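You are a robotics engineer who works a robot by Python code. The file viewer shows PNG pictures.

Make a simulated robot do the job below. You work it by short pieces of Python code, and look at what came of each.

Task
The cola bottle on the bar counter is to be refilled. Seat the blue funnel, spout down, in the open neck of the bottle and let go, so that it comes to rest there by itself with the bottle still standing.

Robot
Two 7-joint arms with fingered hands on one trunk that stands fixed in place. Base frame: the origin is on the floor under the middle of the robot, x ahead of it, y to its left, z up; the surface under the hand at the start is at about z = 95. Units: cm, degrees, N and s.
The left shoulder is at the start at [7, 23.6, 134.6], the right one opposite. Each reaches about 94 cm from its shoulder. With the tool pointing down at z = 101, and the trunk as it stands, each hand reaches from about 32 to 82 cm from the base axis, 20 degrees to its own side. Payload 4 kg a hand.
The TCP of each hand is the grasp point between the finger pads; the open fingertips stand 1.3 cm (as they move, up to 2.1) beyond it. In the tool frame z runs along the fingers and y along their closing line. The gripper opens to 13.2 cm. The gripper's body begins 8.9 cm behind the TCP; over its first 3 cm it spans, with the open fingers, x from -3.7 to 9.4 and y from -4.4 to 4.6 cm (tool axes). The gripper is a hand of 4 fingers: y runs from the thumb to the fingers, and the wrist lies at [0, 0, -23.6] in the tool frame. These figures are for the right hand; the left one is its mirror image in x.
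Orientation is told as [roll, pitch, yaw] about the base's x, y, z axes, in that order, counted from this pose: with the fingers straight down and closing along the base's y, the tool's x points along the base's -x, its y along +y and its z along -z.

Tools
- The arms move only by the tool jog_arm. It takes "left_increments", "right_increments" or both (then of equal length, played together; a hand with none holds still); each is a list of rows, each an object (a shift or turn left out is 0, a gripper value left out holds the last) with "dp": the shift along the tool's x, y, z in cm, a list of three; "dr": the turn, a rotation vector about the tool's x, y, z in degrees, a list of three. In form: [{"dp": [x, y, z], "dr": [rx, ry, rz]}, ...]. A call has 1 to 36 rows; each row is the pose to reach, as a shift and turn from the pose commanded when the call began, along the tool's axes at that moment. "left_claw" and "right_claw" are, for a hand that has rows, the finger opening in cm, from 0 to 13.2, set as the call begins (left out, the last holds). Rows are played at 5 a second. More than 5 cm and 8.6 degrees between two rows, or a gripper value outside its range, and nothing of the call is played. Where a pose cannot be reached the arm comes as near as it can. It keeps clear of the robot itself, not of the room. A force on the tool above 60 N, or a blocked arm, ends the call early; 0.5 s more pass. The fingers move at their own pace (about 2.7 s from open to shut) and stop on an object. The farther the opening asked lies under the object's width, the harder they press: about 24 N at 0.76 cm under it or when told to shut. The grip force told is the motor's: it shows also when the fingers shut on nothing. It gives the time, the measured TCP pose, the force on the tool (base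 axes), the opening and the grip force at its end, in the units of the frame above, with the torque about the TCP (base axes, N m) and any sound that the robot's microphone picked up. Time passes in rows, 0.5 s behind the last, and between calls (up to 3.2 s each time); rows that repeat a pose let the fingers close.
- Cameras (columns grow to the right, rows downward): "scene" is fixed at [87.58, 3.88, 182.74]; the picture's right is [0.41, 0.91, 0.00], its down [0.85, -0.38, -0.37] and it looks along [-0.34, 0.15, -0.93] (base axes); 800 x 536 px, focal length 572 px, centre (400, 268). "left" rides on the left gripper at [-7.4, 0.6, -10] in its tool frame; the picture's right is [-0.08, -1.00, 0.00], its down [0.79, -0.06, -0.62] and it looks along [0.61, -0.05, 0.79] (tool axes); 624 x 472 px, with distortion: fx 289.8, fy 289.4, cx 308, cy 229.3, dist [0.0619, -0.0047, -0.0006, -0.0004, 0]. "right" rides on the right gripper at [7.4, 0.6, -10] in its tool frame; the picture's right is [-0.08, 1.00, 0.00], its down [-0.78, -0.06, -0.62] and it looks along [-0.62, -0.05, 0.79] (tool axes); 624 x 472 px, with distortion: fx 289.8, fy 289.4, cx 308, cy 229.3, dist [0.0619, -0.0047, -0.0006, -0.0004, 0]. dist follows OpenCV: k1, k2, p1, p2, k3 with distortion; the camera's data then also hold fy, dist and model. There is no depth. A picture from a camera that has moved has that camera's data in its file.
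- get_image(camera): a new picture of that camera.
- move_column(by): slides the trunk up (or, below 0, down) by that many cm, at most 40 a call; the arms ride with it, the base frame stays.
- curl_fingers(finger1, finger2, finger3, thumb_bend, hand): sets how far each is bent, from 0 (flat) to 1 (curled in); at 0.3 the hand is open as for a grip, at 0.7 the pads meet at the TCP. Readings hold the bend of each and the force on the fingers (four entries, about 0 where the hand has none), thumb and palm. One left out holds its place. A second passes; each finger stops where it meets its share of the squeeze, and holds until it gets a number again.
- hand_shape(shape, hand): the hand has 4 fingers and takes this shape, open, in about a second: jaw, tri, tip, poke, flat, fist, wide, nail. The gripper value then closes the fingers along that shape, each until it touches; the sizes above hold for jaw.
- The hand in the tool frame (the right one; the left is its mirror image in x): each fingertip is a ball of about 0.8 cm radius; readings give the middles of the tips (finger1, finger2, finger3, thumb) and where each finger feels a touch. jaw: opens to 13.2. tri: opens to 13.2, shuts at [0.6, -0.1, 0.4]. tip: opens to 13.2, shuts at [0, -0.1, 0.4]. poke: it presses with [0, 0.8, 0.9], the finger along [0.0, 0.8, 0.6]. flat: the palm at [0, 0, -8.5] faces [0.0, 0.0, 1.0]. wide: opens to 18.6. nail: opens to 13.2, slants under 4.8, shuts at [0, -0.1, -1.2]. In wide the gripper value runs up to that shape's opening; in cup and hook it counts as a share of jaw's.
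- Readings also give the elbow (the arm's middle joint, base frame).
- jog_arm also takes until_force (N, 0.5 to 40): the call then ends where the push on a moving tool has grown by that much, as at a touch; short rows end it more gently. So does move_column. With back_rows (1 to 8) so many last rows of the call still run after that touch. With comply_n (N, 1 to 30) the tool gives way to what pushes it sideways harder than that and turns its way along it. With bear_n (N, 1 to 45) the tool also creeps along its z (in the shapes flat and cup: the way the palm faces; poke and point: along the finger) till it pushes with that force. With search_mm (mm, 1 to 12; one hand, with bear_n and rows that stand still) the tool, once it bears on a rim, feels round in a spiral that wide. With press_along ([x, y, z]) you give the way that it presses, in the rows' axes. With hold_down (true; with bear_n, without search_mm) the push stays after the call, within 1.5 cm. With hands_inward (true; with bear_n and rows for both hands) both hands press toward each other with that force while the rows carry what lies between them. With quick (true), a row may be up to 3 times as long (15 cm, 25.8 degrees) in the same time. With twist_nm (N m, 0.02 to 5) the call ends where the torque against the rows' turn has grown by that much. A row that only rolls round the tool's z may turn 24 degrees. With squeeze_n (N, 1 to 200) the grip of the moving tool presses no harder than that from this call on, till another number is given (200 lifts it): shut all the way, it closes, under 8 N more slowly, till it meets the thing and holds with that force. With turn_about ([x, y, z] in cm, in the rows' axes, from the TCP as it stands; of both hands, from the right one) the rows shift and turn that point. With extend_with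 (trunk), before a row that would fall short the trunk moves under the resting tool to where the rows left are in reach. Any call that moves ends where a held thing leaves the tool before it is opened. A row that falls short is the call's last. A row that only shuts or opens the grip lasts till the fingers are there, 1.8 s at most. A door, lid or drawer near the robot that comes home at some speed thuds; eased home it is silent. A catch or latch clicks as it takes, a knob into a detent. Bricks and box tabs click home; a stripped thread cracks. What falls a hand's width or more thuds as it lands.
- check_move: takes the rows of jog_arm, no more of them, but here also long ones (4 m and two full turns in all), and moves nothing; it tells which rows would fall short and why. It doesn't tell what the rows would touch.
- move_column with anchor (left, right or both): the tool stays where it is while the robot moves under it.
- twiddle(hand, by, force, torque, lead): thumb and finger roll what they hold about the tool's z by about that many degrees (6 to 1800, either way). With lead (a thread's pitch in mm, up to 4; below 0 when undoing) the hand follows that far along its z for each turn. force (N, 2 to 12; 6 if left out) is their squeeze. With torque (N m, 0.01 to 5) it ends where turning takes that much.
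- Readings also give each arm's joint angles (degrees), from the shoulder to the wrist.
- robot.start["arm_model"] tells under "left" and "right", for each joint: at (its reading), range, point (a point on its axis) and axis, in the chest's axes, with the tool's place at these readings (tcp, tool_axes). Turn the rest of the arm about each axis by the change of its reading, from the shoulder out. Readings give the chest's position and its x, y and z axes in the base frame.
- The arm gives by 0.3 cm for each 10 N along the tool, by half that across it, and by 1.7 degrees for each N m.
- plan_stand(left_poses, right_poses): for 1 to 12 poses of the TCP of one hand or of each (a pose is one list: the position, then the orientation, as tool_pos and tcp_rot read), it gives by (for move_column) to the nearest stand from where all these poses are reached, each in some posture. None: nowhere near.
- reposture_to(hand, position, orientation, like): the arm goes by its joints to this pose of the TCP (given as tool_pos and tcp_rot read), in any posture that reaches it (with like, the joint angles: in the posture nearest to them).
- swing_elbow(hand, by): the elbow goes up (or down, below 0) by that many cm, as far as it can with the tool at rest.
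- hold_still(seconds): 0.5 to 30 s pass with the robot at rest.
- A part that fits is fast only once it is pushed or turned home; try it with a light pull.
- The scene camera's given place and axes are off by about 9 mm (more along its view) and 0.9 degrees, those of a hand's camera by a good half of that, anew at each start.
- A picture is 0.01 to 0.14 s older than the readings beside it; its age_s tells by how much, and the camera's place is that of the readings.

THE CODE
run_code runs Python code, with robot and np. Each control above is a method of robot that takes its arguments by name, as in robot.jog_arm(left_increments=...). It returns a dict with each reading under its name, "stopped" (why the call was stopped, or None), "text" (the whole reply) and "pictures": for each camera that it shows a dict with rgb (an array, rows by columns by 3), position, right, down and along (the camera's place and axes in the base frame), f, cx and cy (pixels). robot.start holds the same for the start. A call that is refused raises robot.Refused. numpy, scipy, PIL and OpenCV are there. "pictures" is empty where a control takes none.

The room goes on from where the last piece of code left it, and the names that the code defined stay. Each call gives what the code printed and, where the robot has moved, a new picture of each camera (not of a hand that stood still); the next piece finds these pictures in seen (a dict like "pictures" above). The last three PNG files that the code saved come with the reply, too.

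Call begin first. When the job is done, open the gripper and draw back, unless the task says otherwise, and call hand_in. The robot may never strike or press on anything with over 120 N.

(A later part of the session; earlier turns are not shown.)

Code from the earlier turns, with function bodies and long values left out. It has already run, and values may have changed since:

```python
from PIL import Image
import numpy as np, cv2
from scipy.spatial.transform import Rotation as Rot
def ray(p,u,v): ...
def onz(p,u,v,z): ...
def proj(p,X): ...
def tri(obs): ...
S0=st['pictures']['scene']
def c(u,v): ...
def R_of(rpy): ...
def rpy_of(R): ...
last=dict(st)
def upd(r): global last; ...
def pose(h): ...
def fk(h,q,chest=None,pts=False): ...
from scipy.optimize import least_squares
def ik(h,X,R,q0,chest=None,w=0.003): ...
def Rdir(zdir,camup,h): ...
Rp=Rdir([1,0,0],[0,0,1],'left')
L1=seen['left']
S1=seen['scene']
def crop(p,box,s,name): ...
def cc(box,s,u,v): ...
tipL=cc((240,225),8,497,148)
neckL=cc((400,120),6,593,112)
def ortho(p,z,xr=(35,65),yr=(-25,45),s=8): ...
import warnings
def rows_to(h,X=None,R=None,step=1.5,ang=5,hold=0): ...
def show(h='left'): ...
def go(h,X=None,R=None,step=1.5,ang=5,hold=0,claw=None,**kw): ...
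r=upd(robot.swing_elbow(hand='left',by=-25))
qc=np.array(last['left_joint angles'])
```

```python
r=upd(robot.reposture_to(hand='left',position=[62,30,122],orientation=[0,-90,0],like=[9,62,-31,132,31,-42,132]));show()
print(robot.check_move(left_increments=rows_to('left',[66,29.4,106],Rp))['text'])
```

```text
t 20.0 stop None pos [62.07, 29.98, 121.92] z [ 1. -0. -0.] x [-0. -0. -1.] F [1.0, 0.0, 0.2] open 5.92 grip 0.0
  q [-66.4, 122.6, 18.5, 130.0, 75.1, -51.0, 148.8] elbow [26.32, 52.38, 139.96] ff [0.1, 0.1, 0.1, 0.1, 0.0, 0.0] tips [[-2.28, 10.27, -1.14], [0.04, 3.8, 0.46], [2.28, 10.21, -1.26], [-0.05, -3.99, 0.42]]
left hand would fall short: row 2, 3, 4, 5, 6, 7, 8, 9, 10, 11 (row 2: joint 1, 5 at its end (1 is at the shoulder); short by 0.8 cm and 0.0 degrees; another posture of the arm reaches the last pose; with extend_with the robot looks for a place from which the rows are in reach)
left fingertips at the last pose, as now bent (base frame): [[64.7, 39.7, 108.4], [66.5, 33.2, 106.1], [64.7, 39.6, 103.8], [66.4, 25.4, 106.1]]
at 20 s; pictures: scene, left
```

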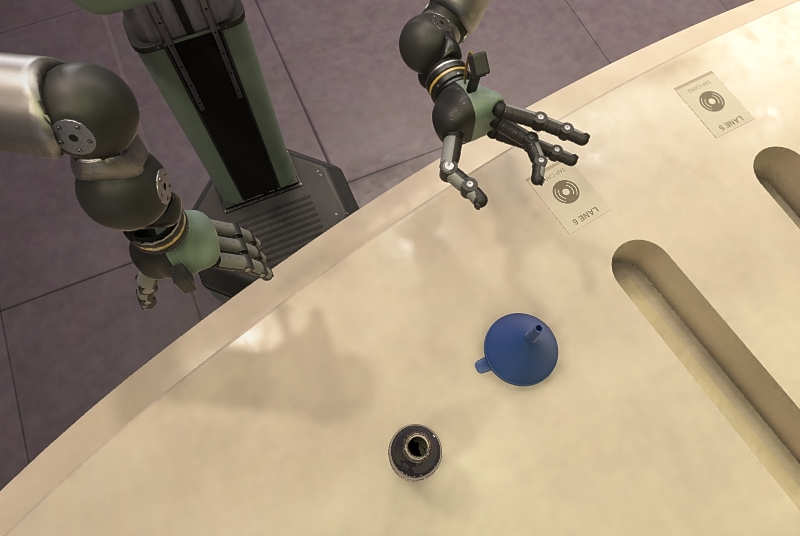

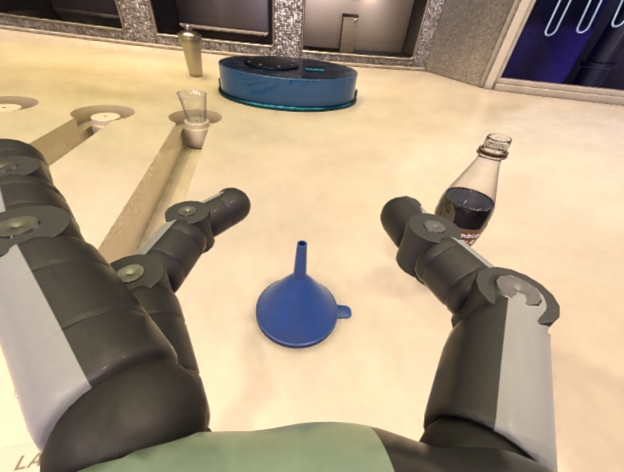

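```python
qc=np.array(last['left_joint angles']);qg=np.array([5,42,-15,124,15,-36,124.])
for s in (0.35,0.65,1.0):
    q=qc+(qg-qc)*s
    X,R=fk('left',q);X=X+[0.4,0,0]
    print(s,q,X,rpy_of(R))
    r=upd(robot.reposture_to(hand='left',position=[float(a) for a in X],orientation=[float(a) for a in rpy_of(R)],like=[float(a) for a in q]));show()
    if np.abs(np.array(last['left_joint angles'])-q).max()>35: print('other posture');break
```

```text
0.35 [-41.41  94.39   6.78 127.9   54.06 -45.75 140.12] [ 60.04  46.08 124.86] [104.18 -78.81 -88.67]
t 21.6 stop None pos [59.94, 46.08, 124.85] z [0.96 0.26 0.05] x [-0.    0.19 -0.98] F [1.1, -0.4, -0.6] open 5.92 grip 0.0
  q [-38.8, 95.5, 4.3, 128.3, 54.4, -46.6, 140.8] elbow [11.72, 58.14, 135.64] ff [0.0, 0.1, 0.0, 0.1, 0.1, 0.0] tips [[-2.28, 10.27, -1.14], [0.04, 3.8, 0.46], [2.28, 10.21, -1.26], [-0.05, -3.99, 0.42]]
0.65 [-19.99  70.21  -3.28 126.1   36.03 -41.25 132.68] [ 59.85  47.6  120.22] [ 82.62 -81.93 -65.43]
t 23.2 stop None pos [59.86, 47.56, 120.12] z [ 0.95  0.3  -0.02] x [-0.06  0.13 -0.99] F [-0.4, 0.3, -0.8] open 5.92 grip 0.1
  q [-19.1, 70.4, -4.6, 126.0, 36.8, -41.4, 132.2] elbow [6.14, 56.09, 123.03] ff [0.0, 0.0, 0.0, 0.0, 0.1, 0.1] tips [[-2.28, 10.27, -1.14], [0.04, 3.8, 0.46], [2.28, 10.21, -1.26], [-0.05, -3.99, 0.42]]
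1.0 [  5.  42. -15. 124.  15. -36. 124.] [ 66.13  30.01 120.97] [-163.93  -89.01  163.7 ]
t 26.0 stop None pos [66.09, 29.88, 120.99] z [ 1.   -0.    0.01] x [ 0.01 -0.01 -1.  ] F [-0.2, 0.6, -0.5] open 5.92 grip 0.0
  q [38.0, 67.4, -64.4, 123.7, 39.4, -41.3, 140.8] elbow [17.8, 54.46, 123.36] ff [0.1, 0.1, 0.1, 0.0, 0.1, 0.0] tips [[-2.28, 10.27, -1.14], [0.04, 3.8, 0.46], [2.28, 10.21, -1.26], [-0.05, -3.99, 0.42]]
other posture
at 26 s; pictures: scene, left
```

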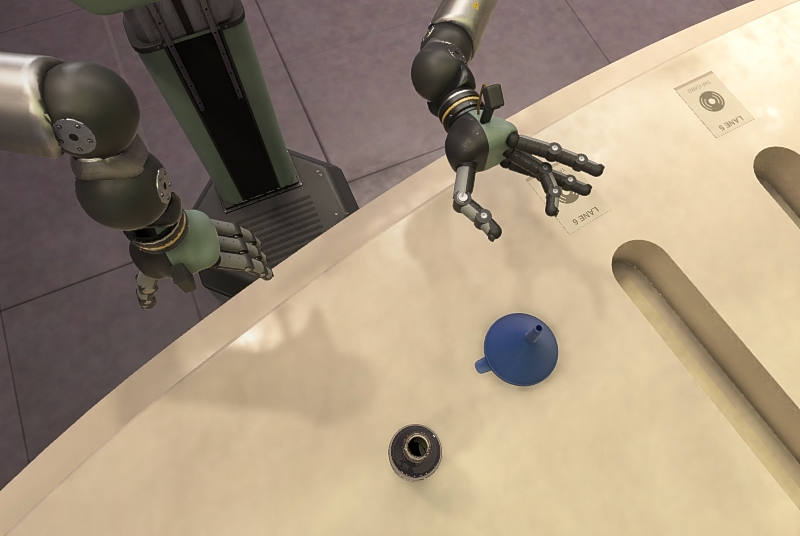

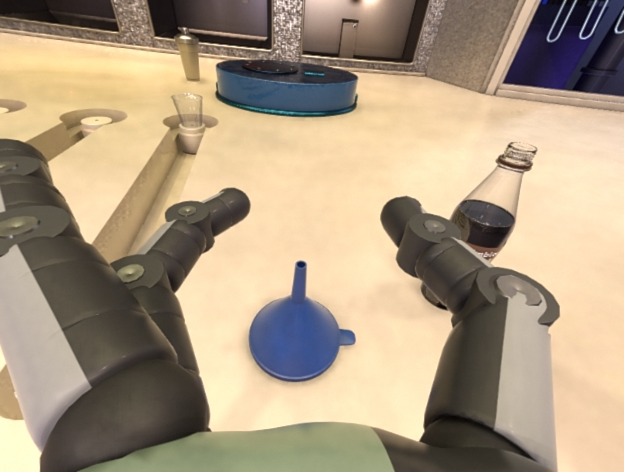

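```python
L2=seen['left']
def rel(h,poses):
    p,R0_=pose(h)
    return [{'dp':[float(a) for a in R0_.T@(np.array(X)-p)],'dr':[float(a) for a in Rot.from_matrix(R0_.T@R).as_rotvec(degrees=True)]} for X,R in poses]
Rz=lambda a:Rot.from_euler('z',a,degrees=True).as_matrix()
for sg in (1,-1):
    route=[([66,29.4,106],Rp),([75.7,29.4,104.2],Rp),([75.7,29.4,124],Rp)]+[([75.7,29.4,124],Rp@Rz(sg*a)) for a in (45,90,135,179)]+[([84,7.8,125],Rz(-20)@Rp@Rz(sg*179)),([84,7.8,119.5],Rz(-20)@Rp@Rz(sg*179))]
    print(sg,robot.check_move(left_increments=rel('left',route))['text'])
r=go('left',[66,29.4,107],Rp,hold=1)
```

```text
1 every row is in reach
left fingertips at the last pose, as now bent (base frame): [[79.4, -1.4, 117.4], [83.2, 4.2, 119.6], [79.4, -1.2, 122.0], [85.8, 11.5, 119.5]]
-1 left hand would fall short: row 6, 7, 8, 9 (row 6: the arm would meet the robot's body; short by 0.0 cm and 46.0 degrees; another posture of the arm reaches the last pose; with extend_with the robot looks for a place from which the rows are in reach)
left fingertips at the last pose, as now bent (base frame): [[79.4, -1.3, 117.0], [83.2, 4.2, 119.4], [79.4, -1.3, 121.6], [85.8, 11.5, 119.6]]
t 29.0 stop None pos [65.93, 29.5, 106.78] z [ 1. -0.  0.] x [ 0. -0. -1.] F [-0.3, -0.3, -0.2] open 5.92 grip 0.0
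  q [29.4, 57.1, -72.3, 107.8, 52.4, -26.6, 136.2] elbow [18.39, 51.03, 116.97] ff [0.0, 0.1, 0.0, 0.0, 0.1, 0.0] tips [[-2.28, 10.27, -1.14], [0.04, 3.8, 0.46], [2.28, 10.21, -1.26], [-0.05, -3.99, 0.42]]
at 29 s; pictures: scene, left
```

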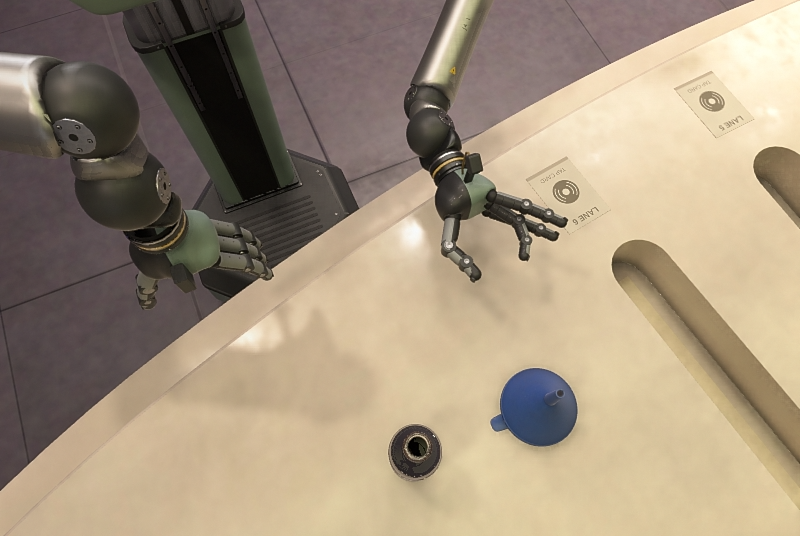

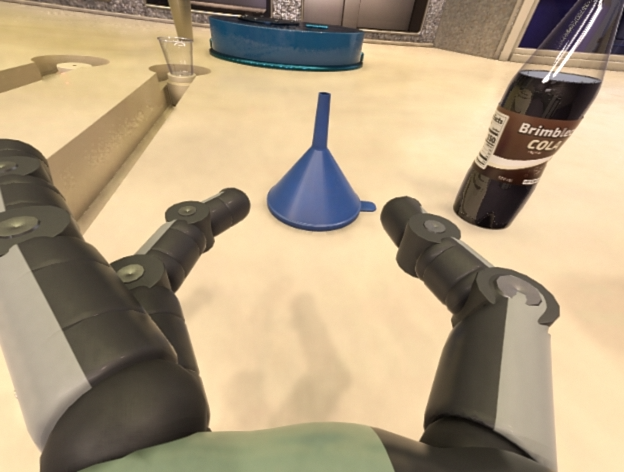

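```python
print(r['text'])
L3=seen['left'];S3=seen['scene']
r=upd(robot.hold_still(seconds=2))
S4=robot.get_image(camera='scene')['pictures']['scene'];L4=robot.get_image(camera='left')['pictures']['left']
def blue(p,box=None):
    a=p['rgb'].astype(int);m=((a[...,2]-a[...,0])>25)&(a[...,2]>a[...,1]+10)
    n,lab,stt,cen=cv2.connectedComponentsWithStats(m.astype(np.uint8))
    o=np.argsort(-stt[1:,4])[:2]+1
    return [(stt[i],cen[i]) for i in o]
for p in (S1,S3,S4):print(blue(p)[0])
crop(S4,(380,350,600,500),5,'a.png');crop(L4,(250,80,390,245),7,'b.png')
```

```text
t: 29.0
left_tool_pos: [65.93, 29.5, 106.78]
left_tcp_rot: [-132.8, -89.7, 132.6]
left_ft_force: [-0.3, -0.3, -0.2]
left_moment: [0.01, -0.02, 0.02]
left_opening: 5.92
left_gripper_force: 0.0
left_shape: tip
left_bend: [0.01, 0.52, 0.01, 0.52]
left_finger forces: [0.0, 0.1, 0.0, 0.0, 0.1, 0.0]
left_fingertips: [[-2.28, 10.27, -1.14], [0.04, 3.8, 0.46], [2.28, 10.21, -1.26], [-0.05, -3.99, 0.42]]
left_joint angles: [29.4, 57.1, -72.3, 107.8, 52.4, -26.6, 136.2]
left_elbow: [18.39, 51.03, 116.97]
right_tool_pos: [55.24, -8.34, 113.71]
right_tcp_rot: [-0.1, 0.2, 0.0]
right_ft_force: [-0.1, 0.2, -0.4]
right_moment: [-0.02, 0.0, -0.01]
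right_opening: 13.18
right_gripper_force: 0.1
right_shape: jaw
right_bend: [0.3, 0.3, 0.3, 0.3]
right_finger forces: [0.0, 0.0, 0.0, 0.0, 0.0, 0.0]
right_fingertips: [[2.25, 7.4, 0.49], [-0.05, 7.4, 0.51], [-2.28, 7.37, 0.46], [0.05, -7.55, 0.32]]
right_joint angles: [111.7, 19.2, -104.2, 90.0, -83.3, 20.3, 69.4]
right_elbow: [38.35, -31.91, 146.99]
left joints allow a turn about the tool's z of: [320.0, -40.0]
trunk travel left (down, up): [-83.0, 11.0]
chest position: [0.56, 0.1, 135.09]
chest axes: [[1.0, 0.0, -0.0035], [0.0, 1.0, -0.001], [0.0035, 0.001, 1.0]]
(array([ 476,  315,   78,   70, 3743], dtype=int32), array([516.23, 350.21]))
(array([ 492,  369,   82,   76, 4001], dtype=int32), array([532.32, 406.68]))
(array([ 492,  369,   82,   76, 4009], dtype=int32), array([532.36, 406.64]))
at 31 s; pictures: scene, a.png, b.png
```

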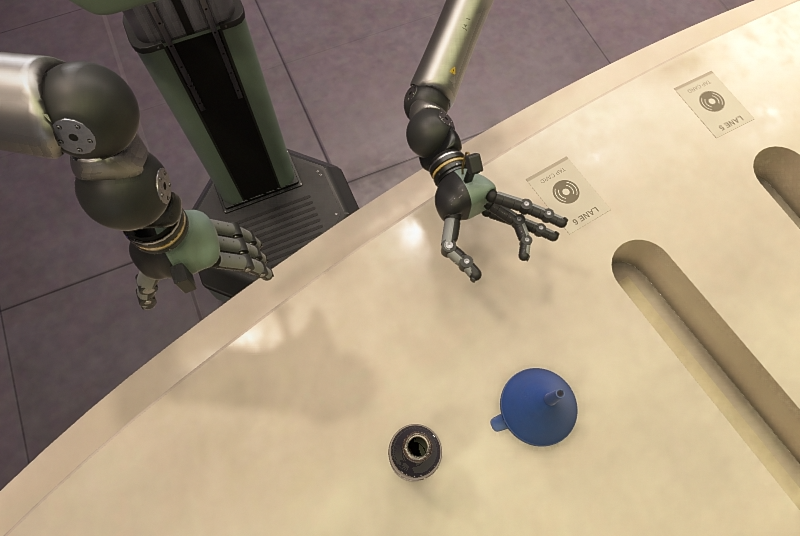

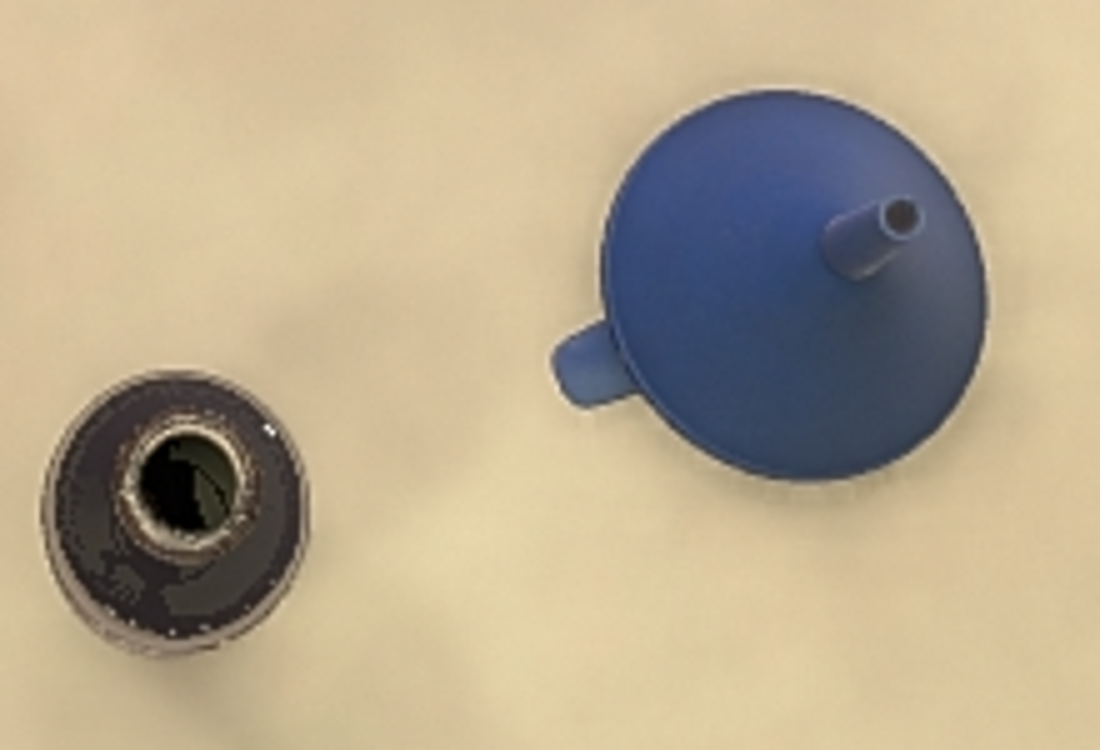

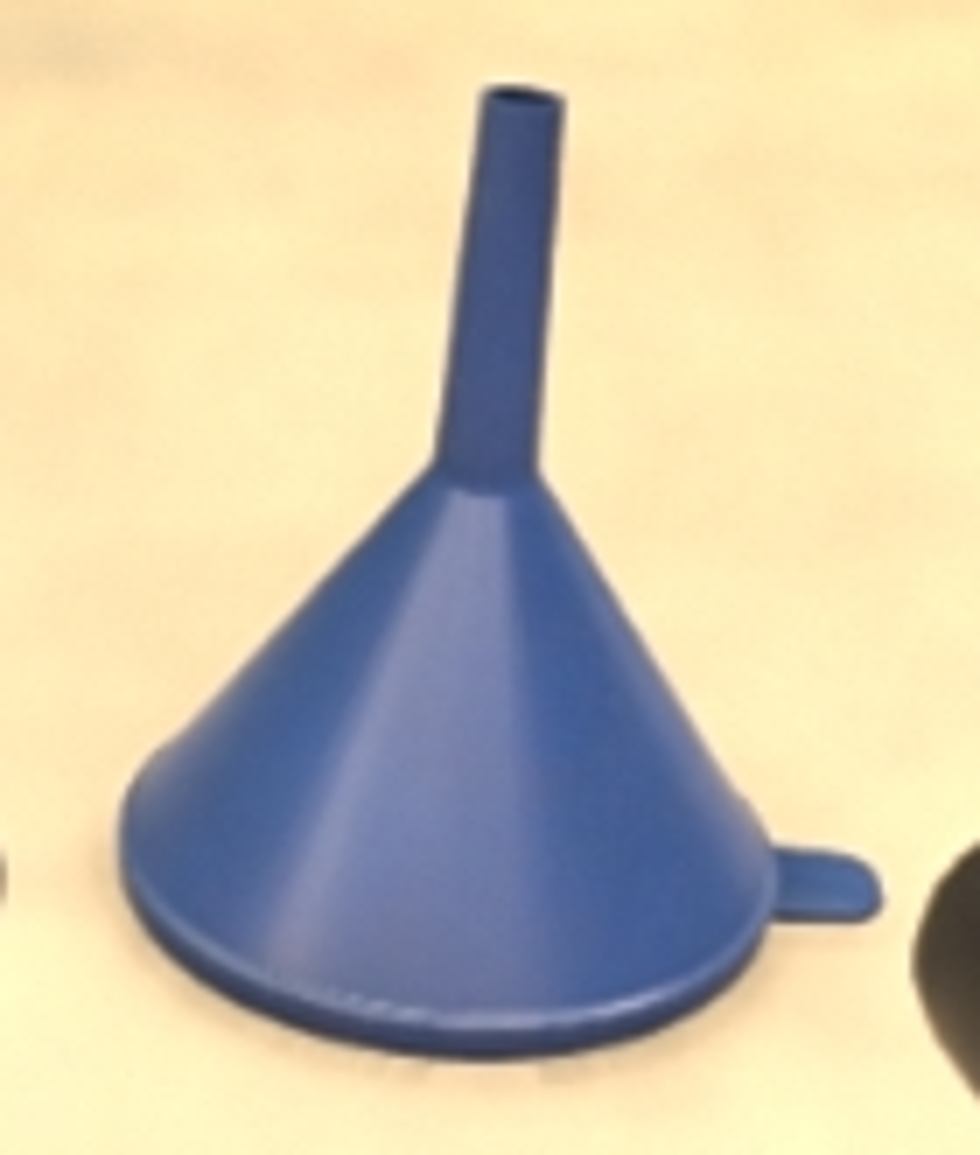

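```python
tS=cc((380,350),5,901,217);jS=cc((380,350),5,853,247)
tL=cc((250,80),7,524,98);jL=cc((250,80),7,488,467)
T,e=tri([(S4,*tS),(L4,*tL)]);J,e2=tri([(S4,*jS),(L4,*jL)]);print(T,e,J,e2)
d=(J-L4['position'])@L4['along'];print('dia junction',102/7*d/289.8,'dia tip',84/7*((T-L4['position'])@L4['along'])/289.8)
print(onz(L4,*cc((250,80),7,450,1055),95),onz(L4,*cc((250,80),7,120,850),95.4),onz(L4,*cc((250,80),7,775,890),95.4))
r=go('left',[77.5,T[1],105],Rp,hold=1,claw=5.0)
```

```text
[ 84.87  27.95 107.55] [array([ 1.1, -0.3]), array([1.3, 0.7])] [ 84.88  27.9  102.59] [array([ 1. , -0.2]), array([1.2, 0.5])]
dia junction 1.50846279888726 dia tip 1.1163213518664739
[80.58 27.96 95.  ] [85.14 33.5  95.4 ] [85.24 22.29 95.4 ]
t 33.2 stop None pos [77.71, 27.98, 105.12] z [1.   0.01 0.  ] x [ 0.  0. -1.] F [-0.3, 0.0, 0.1] open 4.86 grip 0.0
  q [38.8, 43.0, -68.8, 84.3, 38.7, -22.8, 143.8] elbow [25.1, 44.86, 114.31] ff [0.1, 0.0, 0.1, 0.0, 0.0, 0.0] tips [[-2.28, 10.27, -1.14], [0.0, 3.22, 0.48], [2.27, 9.92, -0.9], [0.0, -3.33, 0.48]]
at 33 s; pictures: scene, left
```

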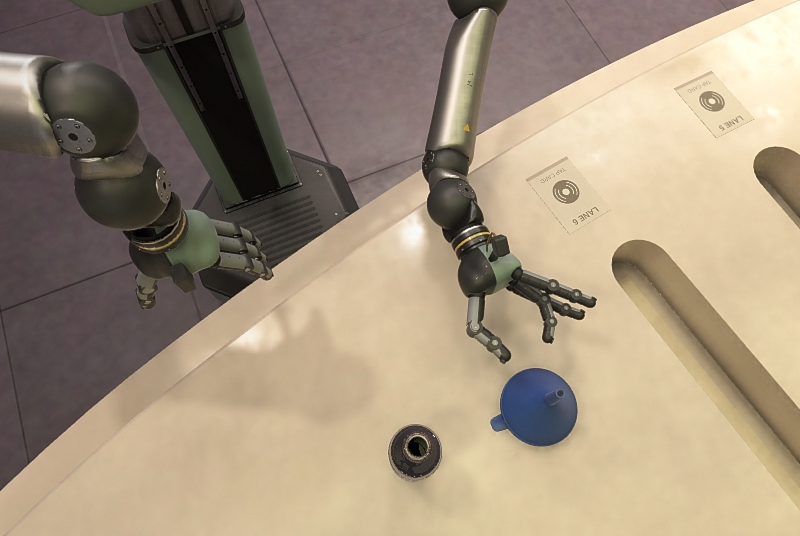

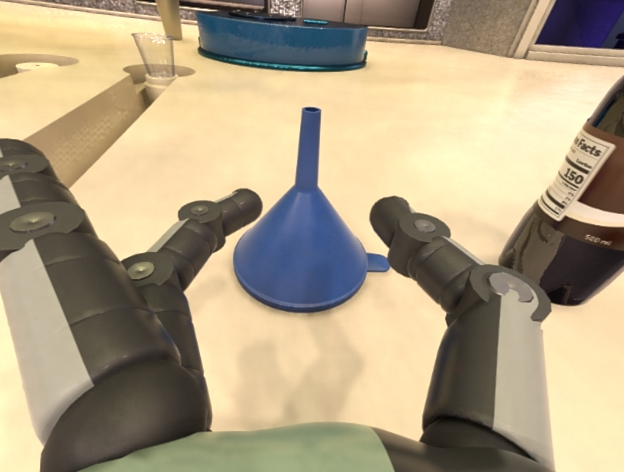

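```python
from PIL import ImageDraw
L5=seen['left'];S5=seen['scene'];P5=pose('left');tips5=np.array(last['left_fingertips'])
def tipsW(h='left'):
    p,R=pose(h);return p+np.array(last[h+'_fingertips'])@R.T
def ov(p,box,s,name,pts=(),rad=None):
    im=Image.fromarray(p['rgb']).crop(box).resize(((box[2]-box[0])*s,(box[3]-box[1])*s),Image.BICUBIC);d=ImageDraw.Draw(im)
    for i,X in enumerate(pts):
        u,v=(proj(p,X)[0]+0.5-box[:2])*s
        rr=3 if rad is None else max(2,rad[i]*p['f']/((X-p['position'])@p['along'])*s)
        d.ellipse((u-rr,v-rr,u+rr,v+rr),outline=(255,0,0));d.ellipse((u-1.5,v-1.5,u+1.5,v+1.5),fill=(0,255,0))
    im.save(name)
tw=tipsW()
ov(L5,(200,90,430,320),5,'a.png',[*tw,T,J],[.8]*4+[.55,.75])
ov(S5,(470,280,610,420),8,'b.png',[*tw,T,J],[.8]*4+[.55,.75])
```

```text
at 33 s; pictures: a.png, b.png
```

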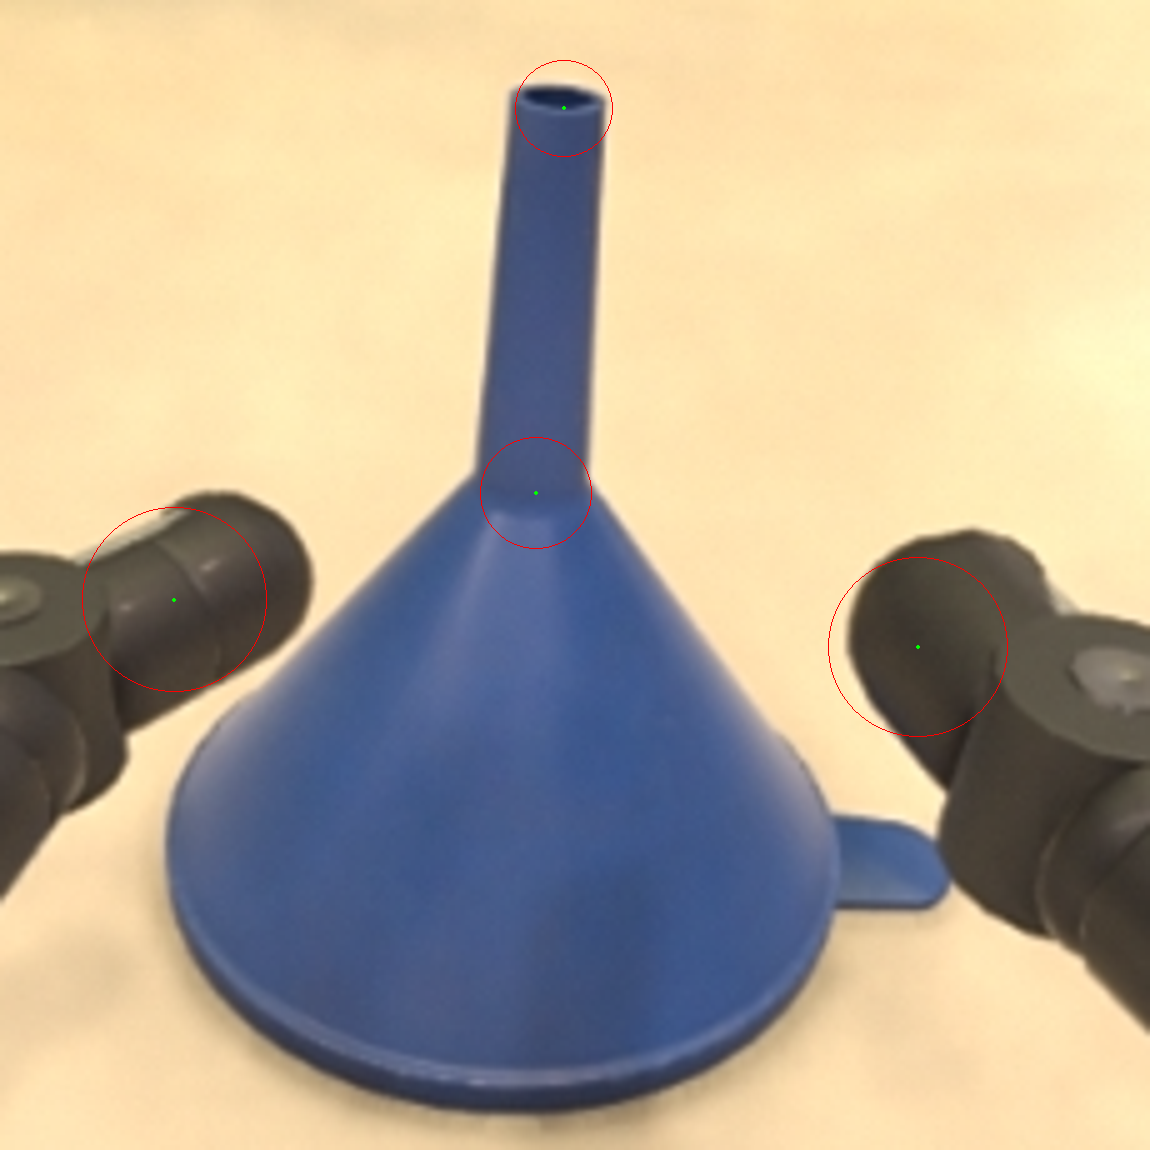

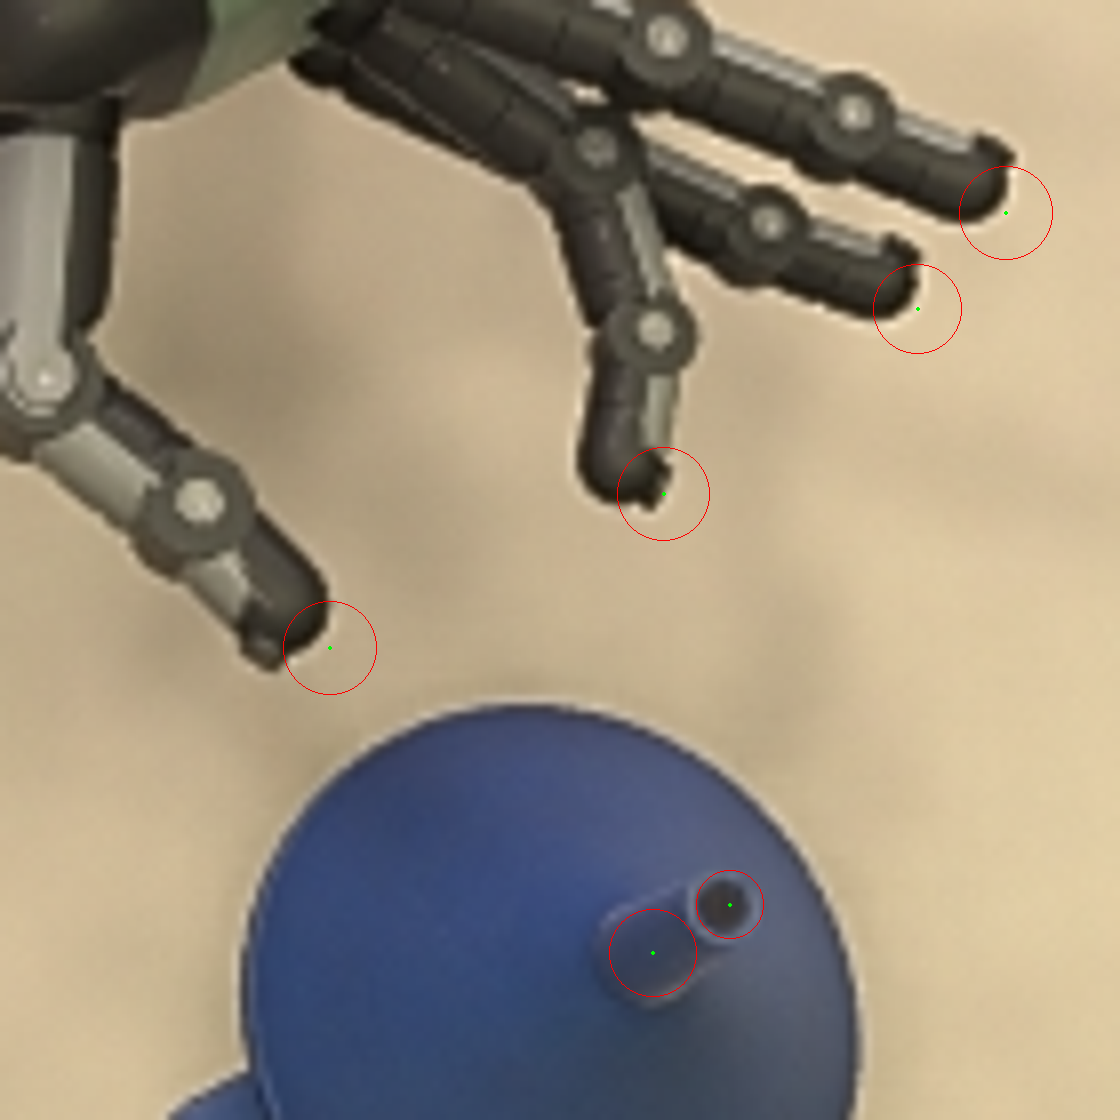

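```python
def adj(p,v):
    M=np.stack([p['right'],p['down'],p['along']],1)
    q=dict(p);q['position']=np.array(p['position'])+M@v[:3]
    M2=M@Rot.from_rotvec(v[3:],degrees=True).as_matrix()
    q['right'],q['down'],q['along']=M2.T
    return q
tw5=tw.copy()
OBS=[] # (cam,pic,point(name or xyz),uv,sigma)
for X,uv in zip(tw5,[(965,180),(621,460),(876,277),(287,608)]): OBS.append(('s',S5,X,cc((470,280),8,*uv),1.0))
OBS+= [('l',L5,tw5[1],cc((200,90),5,222,580),2.5),('l',L5,tw5[3],cc((200,90),5,938,625),2.5)]
OBS+= [('s',S0,'T0',c(893,190),.5),('l',L1,'T0',tipL,.7),('s',S0,'N',c(288,782),.5),('l',L1,'N',neckL,.7),
       ('s',S4,'T',tS,.5),('l',L4,'T',tL,.7),('l',L5,'T',cc((200,90),5,558,98),.7),
       ('s',S4,'J',jS,1),('l',L4,'J',jL,1),('l',L5,'J',cc((200,90),5,532,480),1.5)]
crop(L2,(480,125,560,185),10,'a.png');crop(L2,(270,245,330,310),10,'b.png')
def bundle(init):
    names=list(init)
    def f(x):
        P={n:x[18+3*i:21+3*i] for i,n in enumerate(names)};v={'s':x[:6],'l':x[6:12],'r':x[12:18]};o=[]
        for cam,p,X,uv,s in OBS:
            o+=list((proj(adj(p,v[cam]),P[X] if isinstance(X,str) else X)[0]-uv)/s)
        o+=list(x[:6]/[.6,.6,.9,.6,.6,.6])+list(x[6:12]/[.3,.3,.4,.35,.35,.35])+list(x[12:18]/[.3,.3,.4,.35,.35,.35])
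        o+=list((P['T'][:2]-P['J'][:2])/.03)+[(P['T'][2]-P['T0'][2])/.03]
        return np.array(o)
    s=least_squares(f,np.r_[np.zeros(18),np.concatenate([init[n] for n in names])])
    x=s.x;cov=np.linalg.inv(s.jac.T@s.jac);sd=np.sqrt(np.diag(cov))
    print('scene',x[:6],'left',x[6:12],'right',x[12:18],'cost',s.cost)
    for i,n in enumerate(names):print(n,x[18+3*i:21+3*i],sd[18+3*i:21+3*i])
    print(s.fun[:2*len(OBS)].round(1))
    return {'s':x[:6],'l':x[6:12],'r':x[12:18]},{n:x[18+3*i:21+3*i] for i,n in enumerate(names)}
V,PT=bundle(dict(T0=[76,29.4,108],N=[84,8,118],T=T,J=J))
```

```text
scene [ 0.31  0.26 -0.05 -0.34  0.22 -0.38] left [-0.25  0.18 -0.36 -0.02 -0.22  0.22] right [-0. -0. -0.  0.  0.  0.] cost 2.745344071174166
T0 [ 76.82  29.87 107.37] [0.09 0.09 0.11]
N [ 84.78   7.89 117.97] [0.19 0.17 0.19]
T [ 85.69  28.29 107.36] [0.11 0.07 0.11]
J [ 85.7   28.28 102.17] [0.12 0.08 0.14]
[ 0.   0.   0.1 -0.2  0.2 -0.1  0.1  0.2 -0.3  0.2  0.2  0.1 -0.5  0.3
 -0.6 -0.   0.1  0.   0.1  0.   0.3 -0.1  0.3 -0.1  0.1  0.  -0.2 -0.1
 -0.1  0.1 -0.3 -0.2]
at 33 s; pictures: a.png, b.png
```

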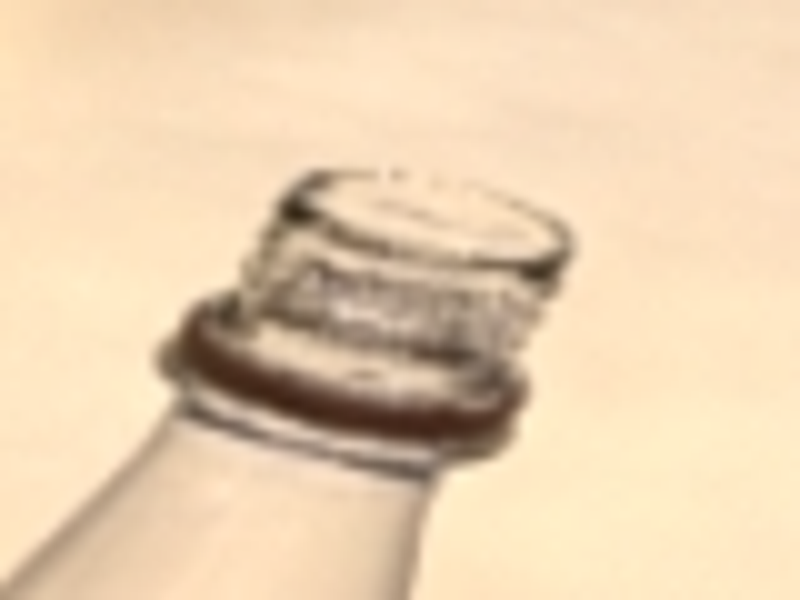

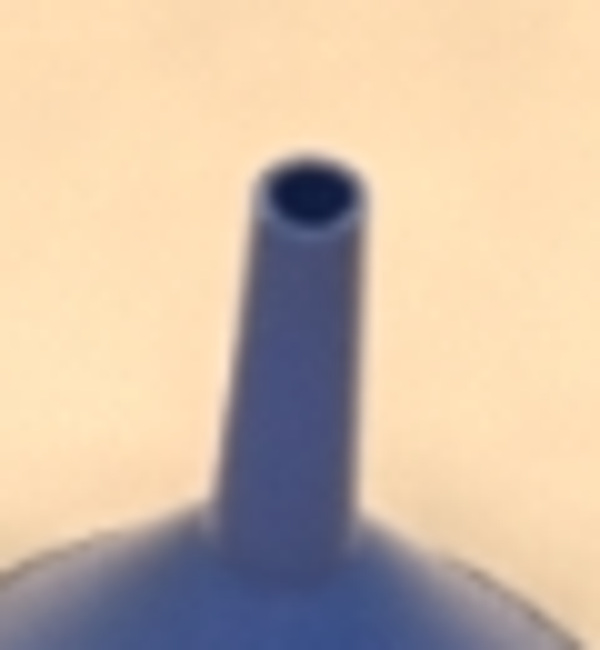

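```python
OBS+=[('l',L2,'N',cc((480,125),10,432,217),.7),('l',L2,'T0',cc((270,245),10,310,195),.7)]
V,PT=bundle(PT)
T=PT['T'];J=PT['J']
r=go('left',[T[0]-0.45,T[1],J[2]+1.15],Rp,step=1.0,hold=2,claw=3.6,until_force=6)
def look(box=(200,60,430,290),pts=None,sb=(490,350,610,450)):
    Ls=robot.get_image(camera='left')['pictures']['left'];Ss=robot.get_image(camera='scene')['pictures']['scene']
    tw=tipsW()
    ov(adj(Ls,V['l']),box,5,'a.png',[*tw,T,J],[.8]*4+[.55,.75])
    ov(adj(Ss,V['s']),sb,9,'b.png',[*tw,T,J],[.8]*4+[.55,.75])
    return Ls,Ss
L6,S6=look()
```

```text
scene [ 0.38  0.32 -0.06 -0.31  0.17 -0.42] left [-0.25  0.21 -0.49  0.03 -0.2   0.16] right [ 0.  0.  0. -0.  0.  0.] cost 6.786997128325669
T0 [ 76.85  29.88 107.41] [0.09 0.08 0.11]
N [ 84.84   7.9  118.15] [0.19 0.17 0.18]
T [ 85.71  28.28 107.41] [0.11 0.07 0.11]
J [ 85.71  28.28 102.19] [0.12 0.08 0.14]
[-0.  -0.   0.  -0.2  0.1 -0.1 -0.   0.1 -0.1  0.1 -0.1  0.  -0.2  0.3
 -0.9 -0.7  0.1  0.1 -0.6 -1.6  0.2 -0.1  0.3  0.1  0.1 -0.1 -0.3 -0.1
 -0.1  0.2 -0.3 -0.4  0.6  1.6  0.5  0.8]
t 36.9 stop None pos [85.29, 28.43, 103.39] z [1. 0. 0.] x [ 0.  0. -1.] F [0.8, 0.9, 0.1] open 3.6 grip 0.0
  q [45.9, 32.6, -69.3, 62.2, 32.5, -14.5, 150.4] elbow [30.18, 40.19, 114.63] ff [0.0, 0.0, 0.1, 0.0, 0.0, 0.0] tips [[-2.31, 10.09, -1.06], [-0.04, 2.61, 0.5], [2.33, 10.33, -1.36], [-0.03, -2.76, 0.34]]
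at 37 s; pictures: scene, left, a.png, b.png
```

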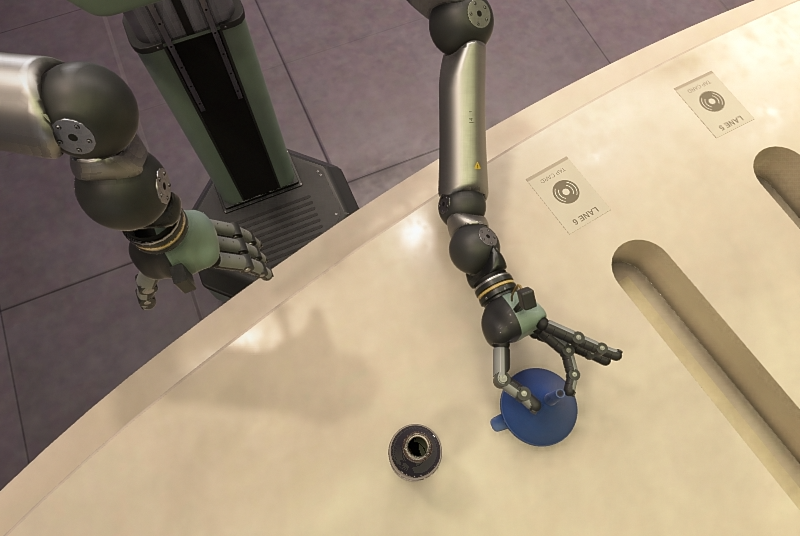

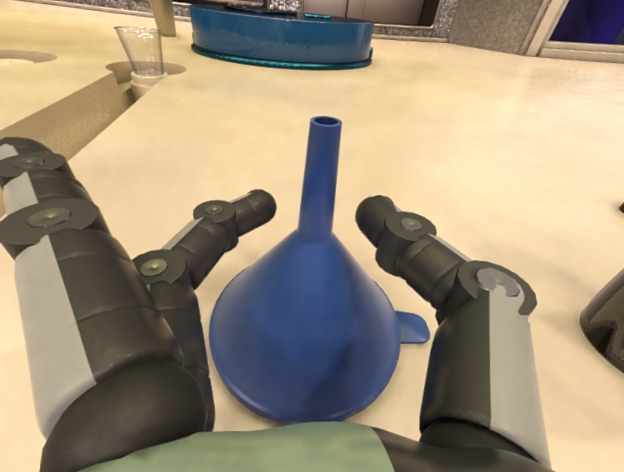

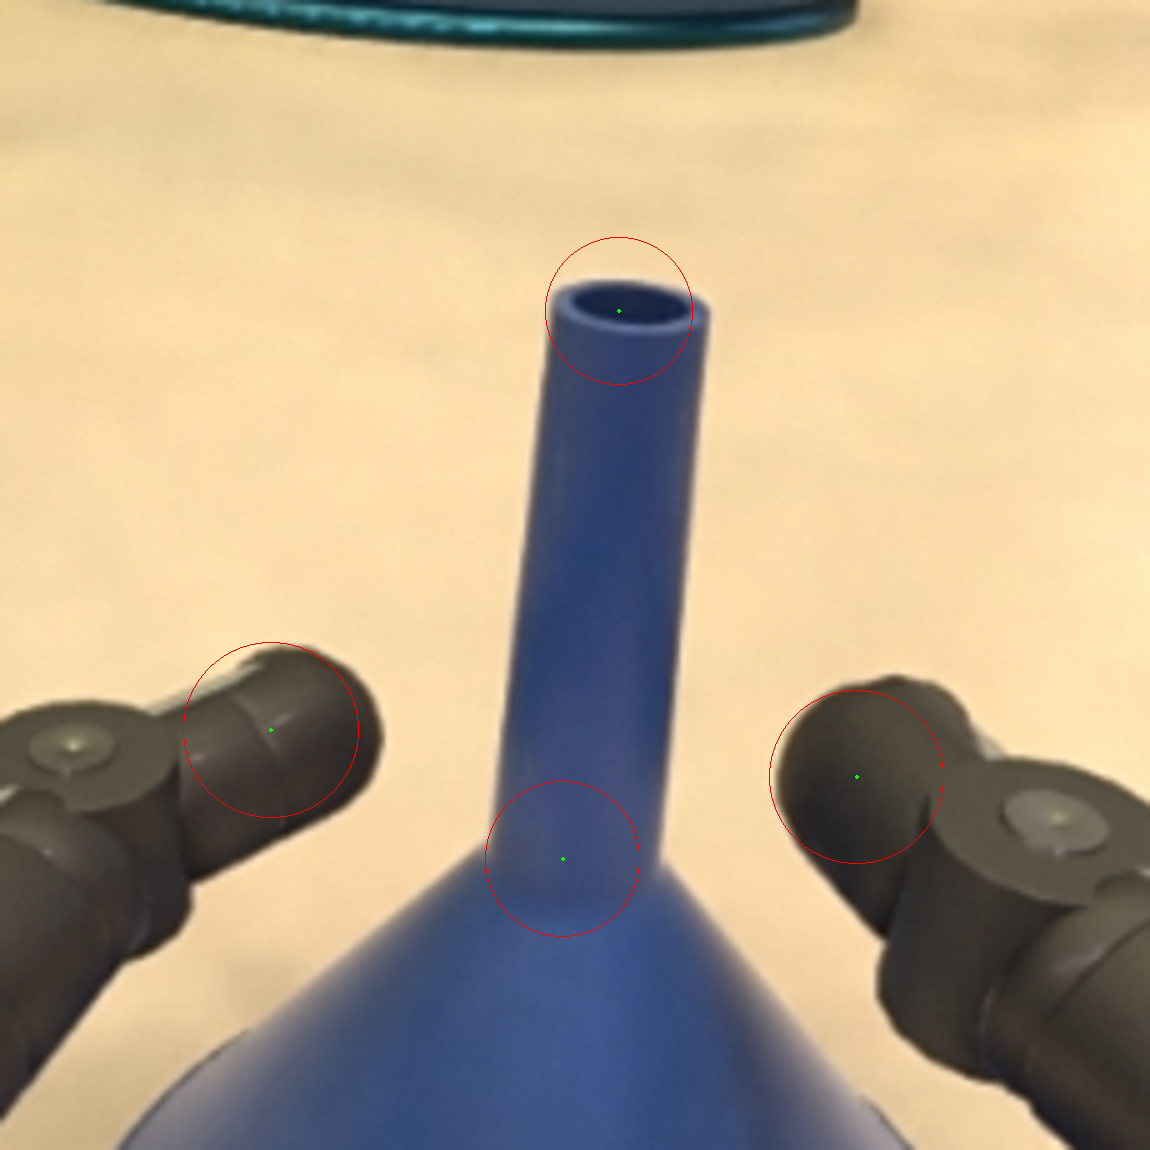

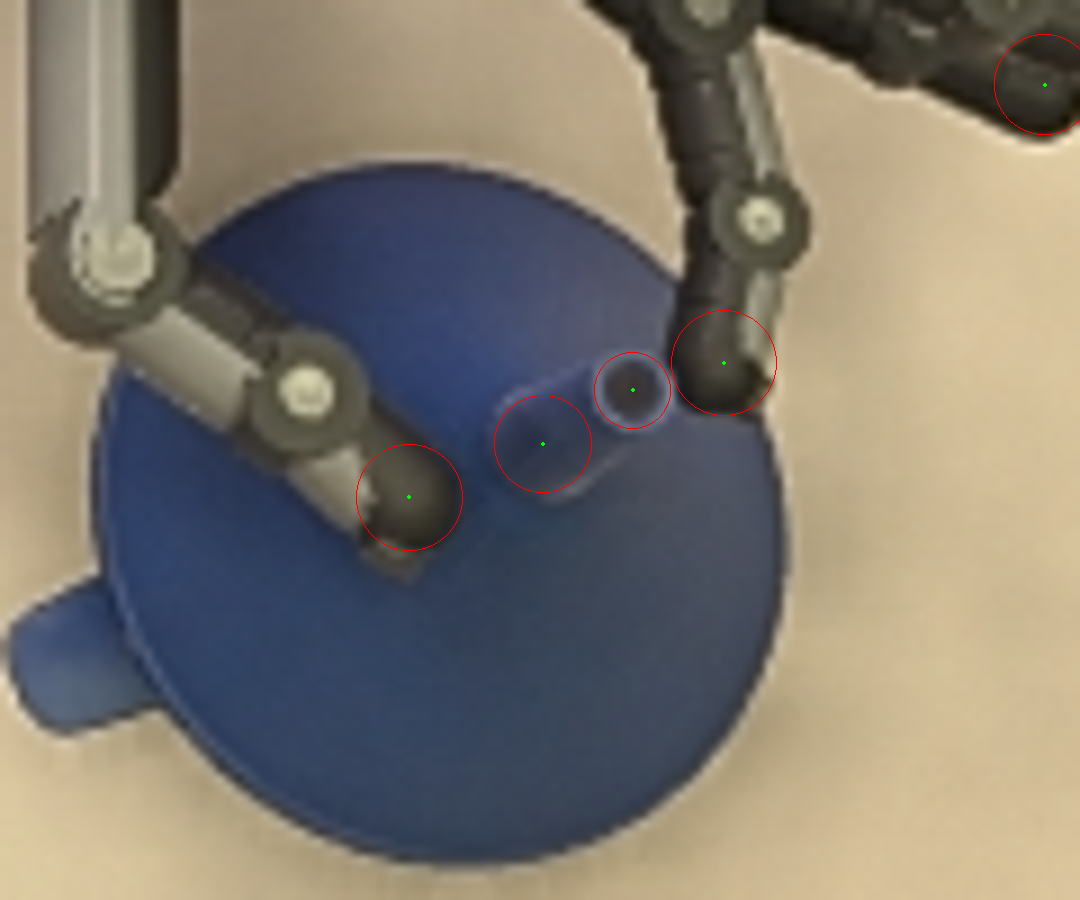

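```python
r=upd(robot.jog_arm(left_increments=[{'dp':[0.1,-0.07,0]}]*12,left_claw=0,squeeze_n=12));show()
print(r['text'][:900])
L7,S7=look()
```

```text
t 39.4 stop None pos [85.32, 28.32, 103.44] z [1. 0. 0.] x [ 0.  0. -1.] F [0.5, 0.1, 0.0] open 1.5 grip 12.0
  q [45.8, 32.6, -69.3, 62.2, 32.5, -14.6, 150.4] elbow [30.18, 40.19, 114.63] ff [0.0, 9.9, 0.1, 0.0, 9.9, 0.0] tips [[-2.27, 8.71, 0.07], [0.04, 1.22, 0.49], [2.3, 7.88, 0.4], [0.04, -1.74, 0.35]]
  >> left_touch: [-, [0.0, 0.81, 0.64], -, [0.02, -1.09, 0.48]]
t: 39.4
left_tool_pos: [85.32, 28.32, 103.44]
left_tcp_rot: [102.8, -89.8, -102.7]
left_ft_force: [0.5, 0.1, 0.0]
left_mean force: [-0.01, -0.26, 0.05]
left_moment: [0.0, 0.03, 0.0]
left_opening: 1.5
left_gripper_force: 12.0
left_shape: tip
left_bend: [0.16, 0.67, 0.25, 0.65]
left_finger forces: [0.0, 9.9, 0.1, 0.0, 9.9, 0.0]
left_fingertips: [[-2.27, 8.71, 0.07], [0.04, 1.22, 0.49], [2.3, 7.88, 0.4], [0.04, -1.74, 0.35]]
left_touch: [-, [0.0, 0.81, 0.64], -, [0.02, -1.09, 0.48]]
left_joint angles: [45.8, 32.6, -69.3, 62.2, 32.5, -14.6, 150.4]
left_elbow: [30.18, 40.19, 114.63]
right_tool_pos: [55.09, -8.42, 113.69]
right_tcp_rot: [-0.1, 0.2, 0.0]
right_ft_force: [0.3, -0.3, 0.2]
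right_mean force: [-0.08, 0.0, -0.14]
right_moment: [-0.02, -0.04, -0.02]
right_opening: 13.18
right_gripper_force: 0.0
right_shape: jaw
right_bend: [0.3, 0.3, 0.3, 0.3]
right_finger forces: [0.0, 0.0, 0.1, 0.0,
at 39 s; pictures: scene, left, a.png, b.png
```

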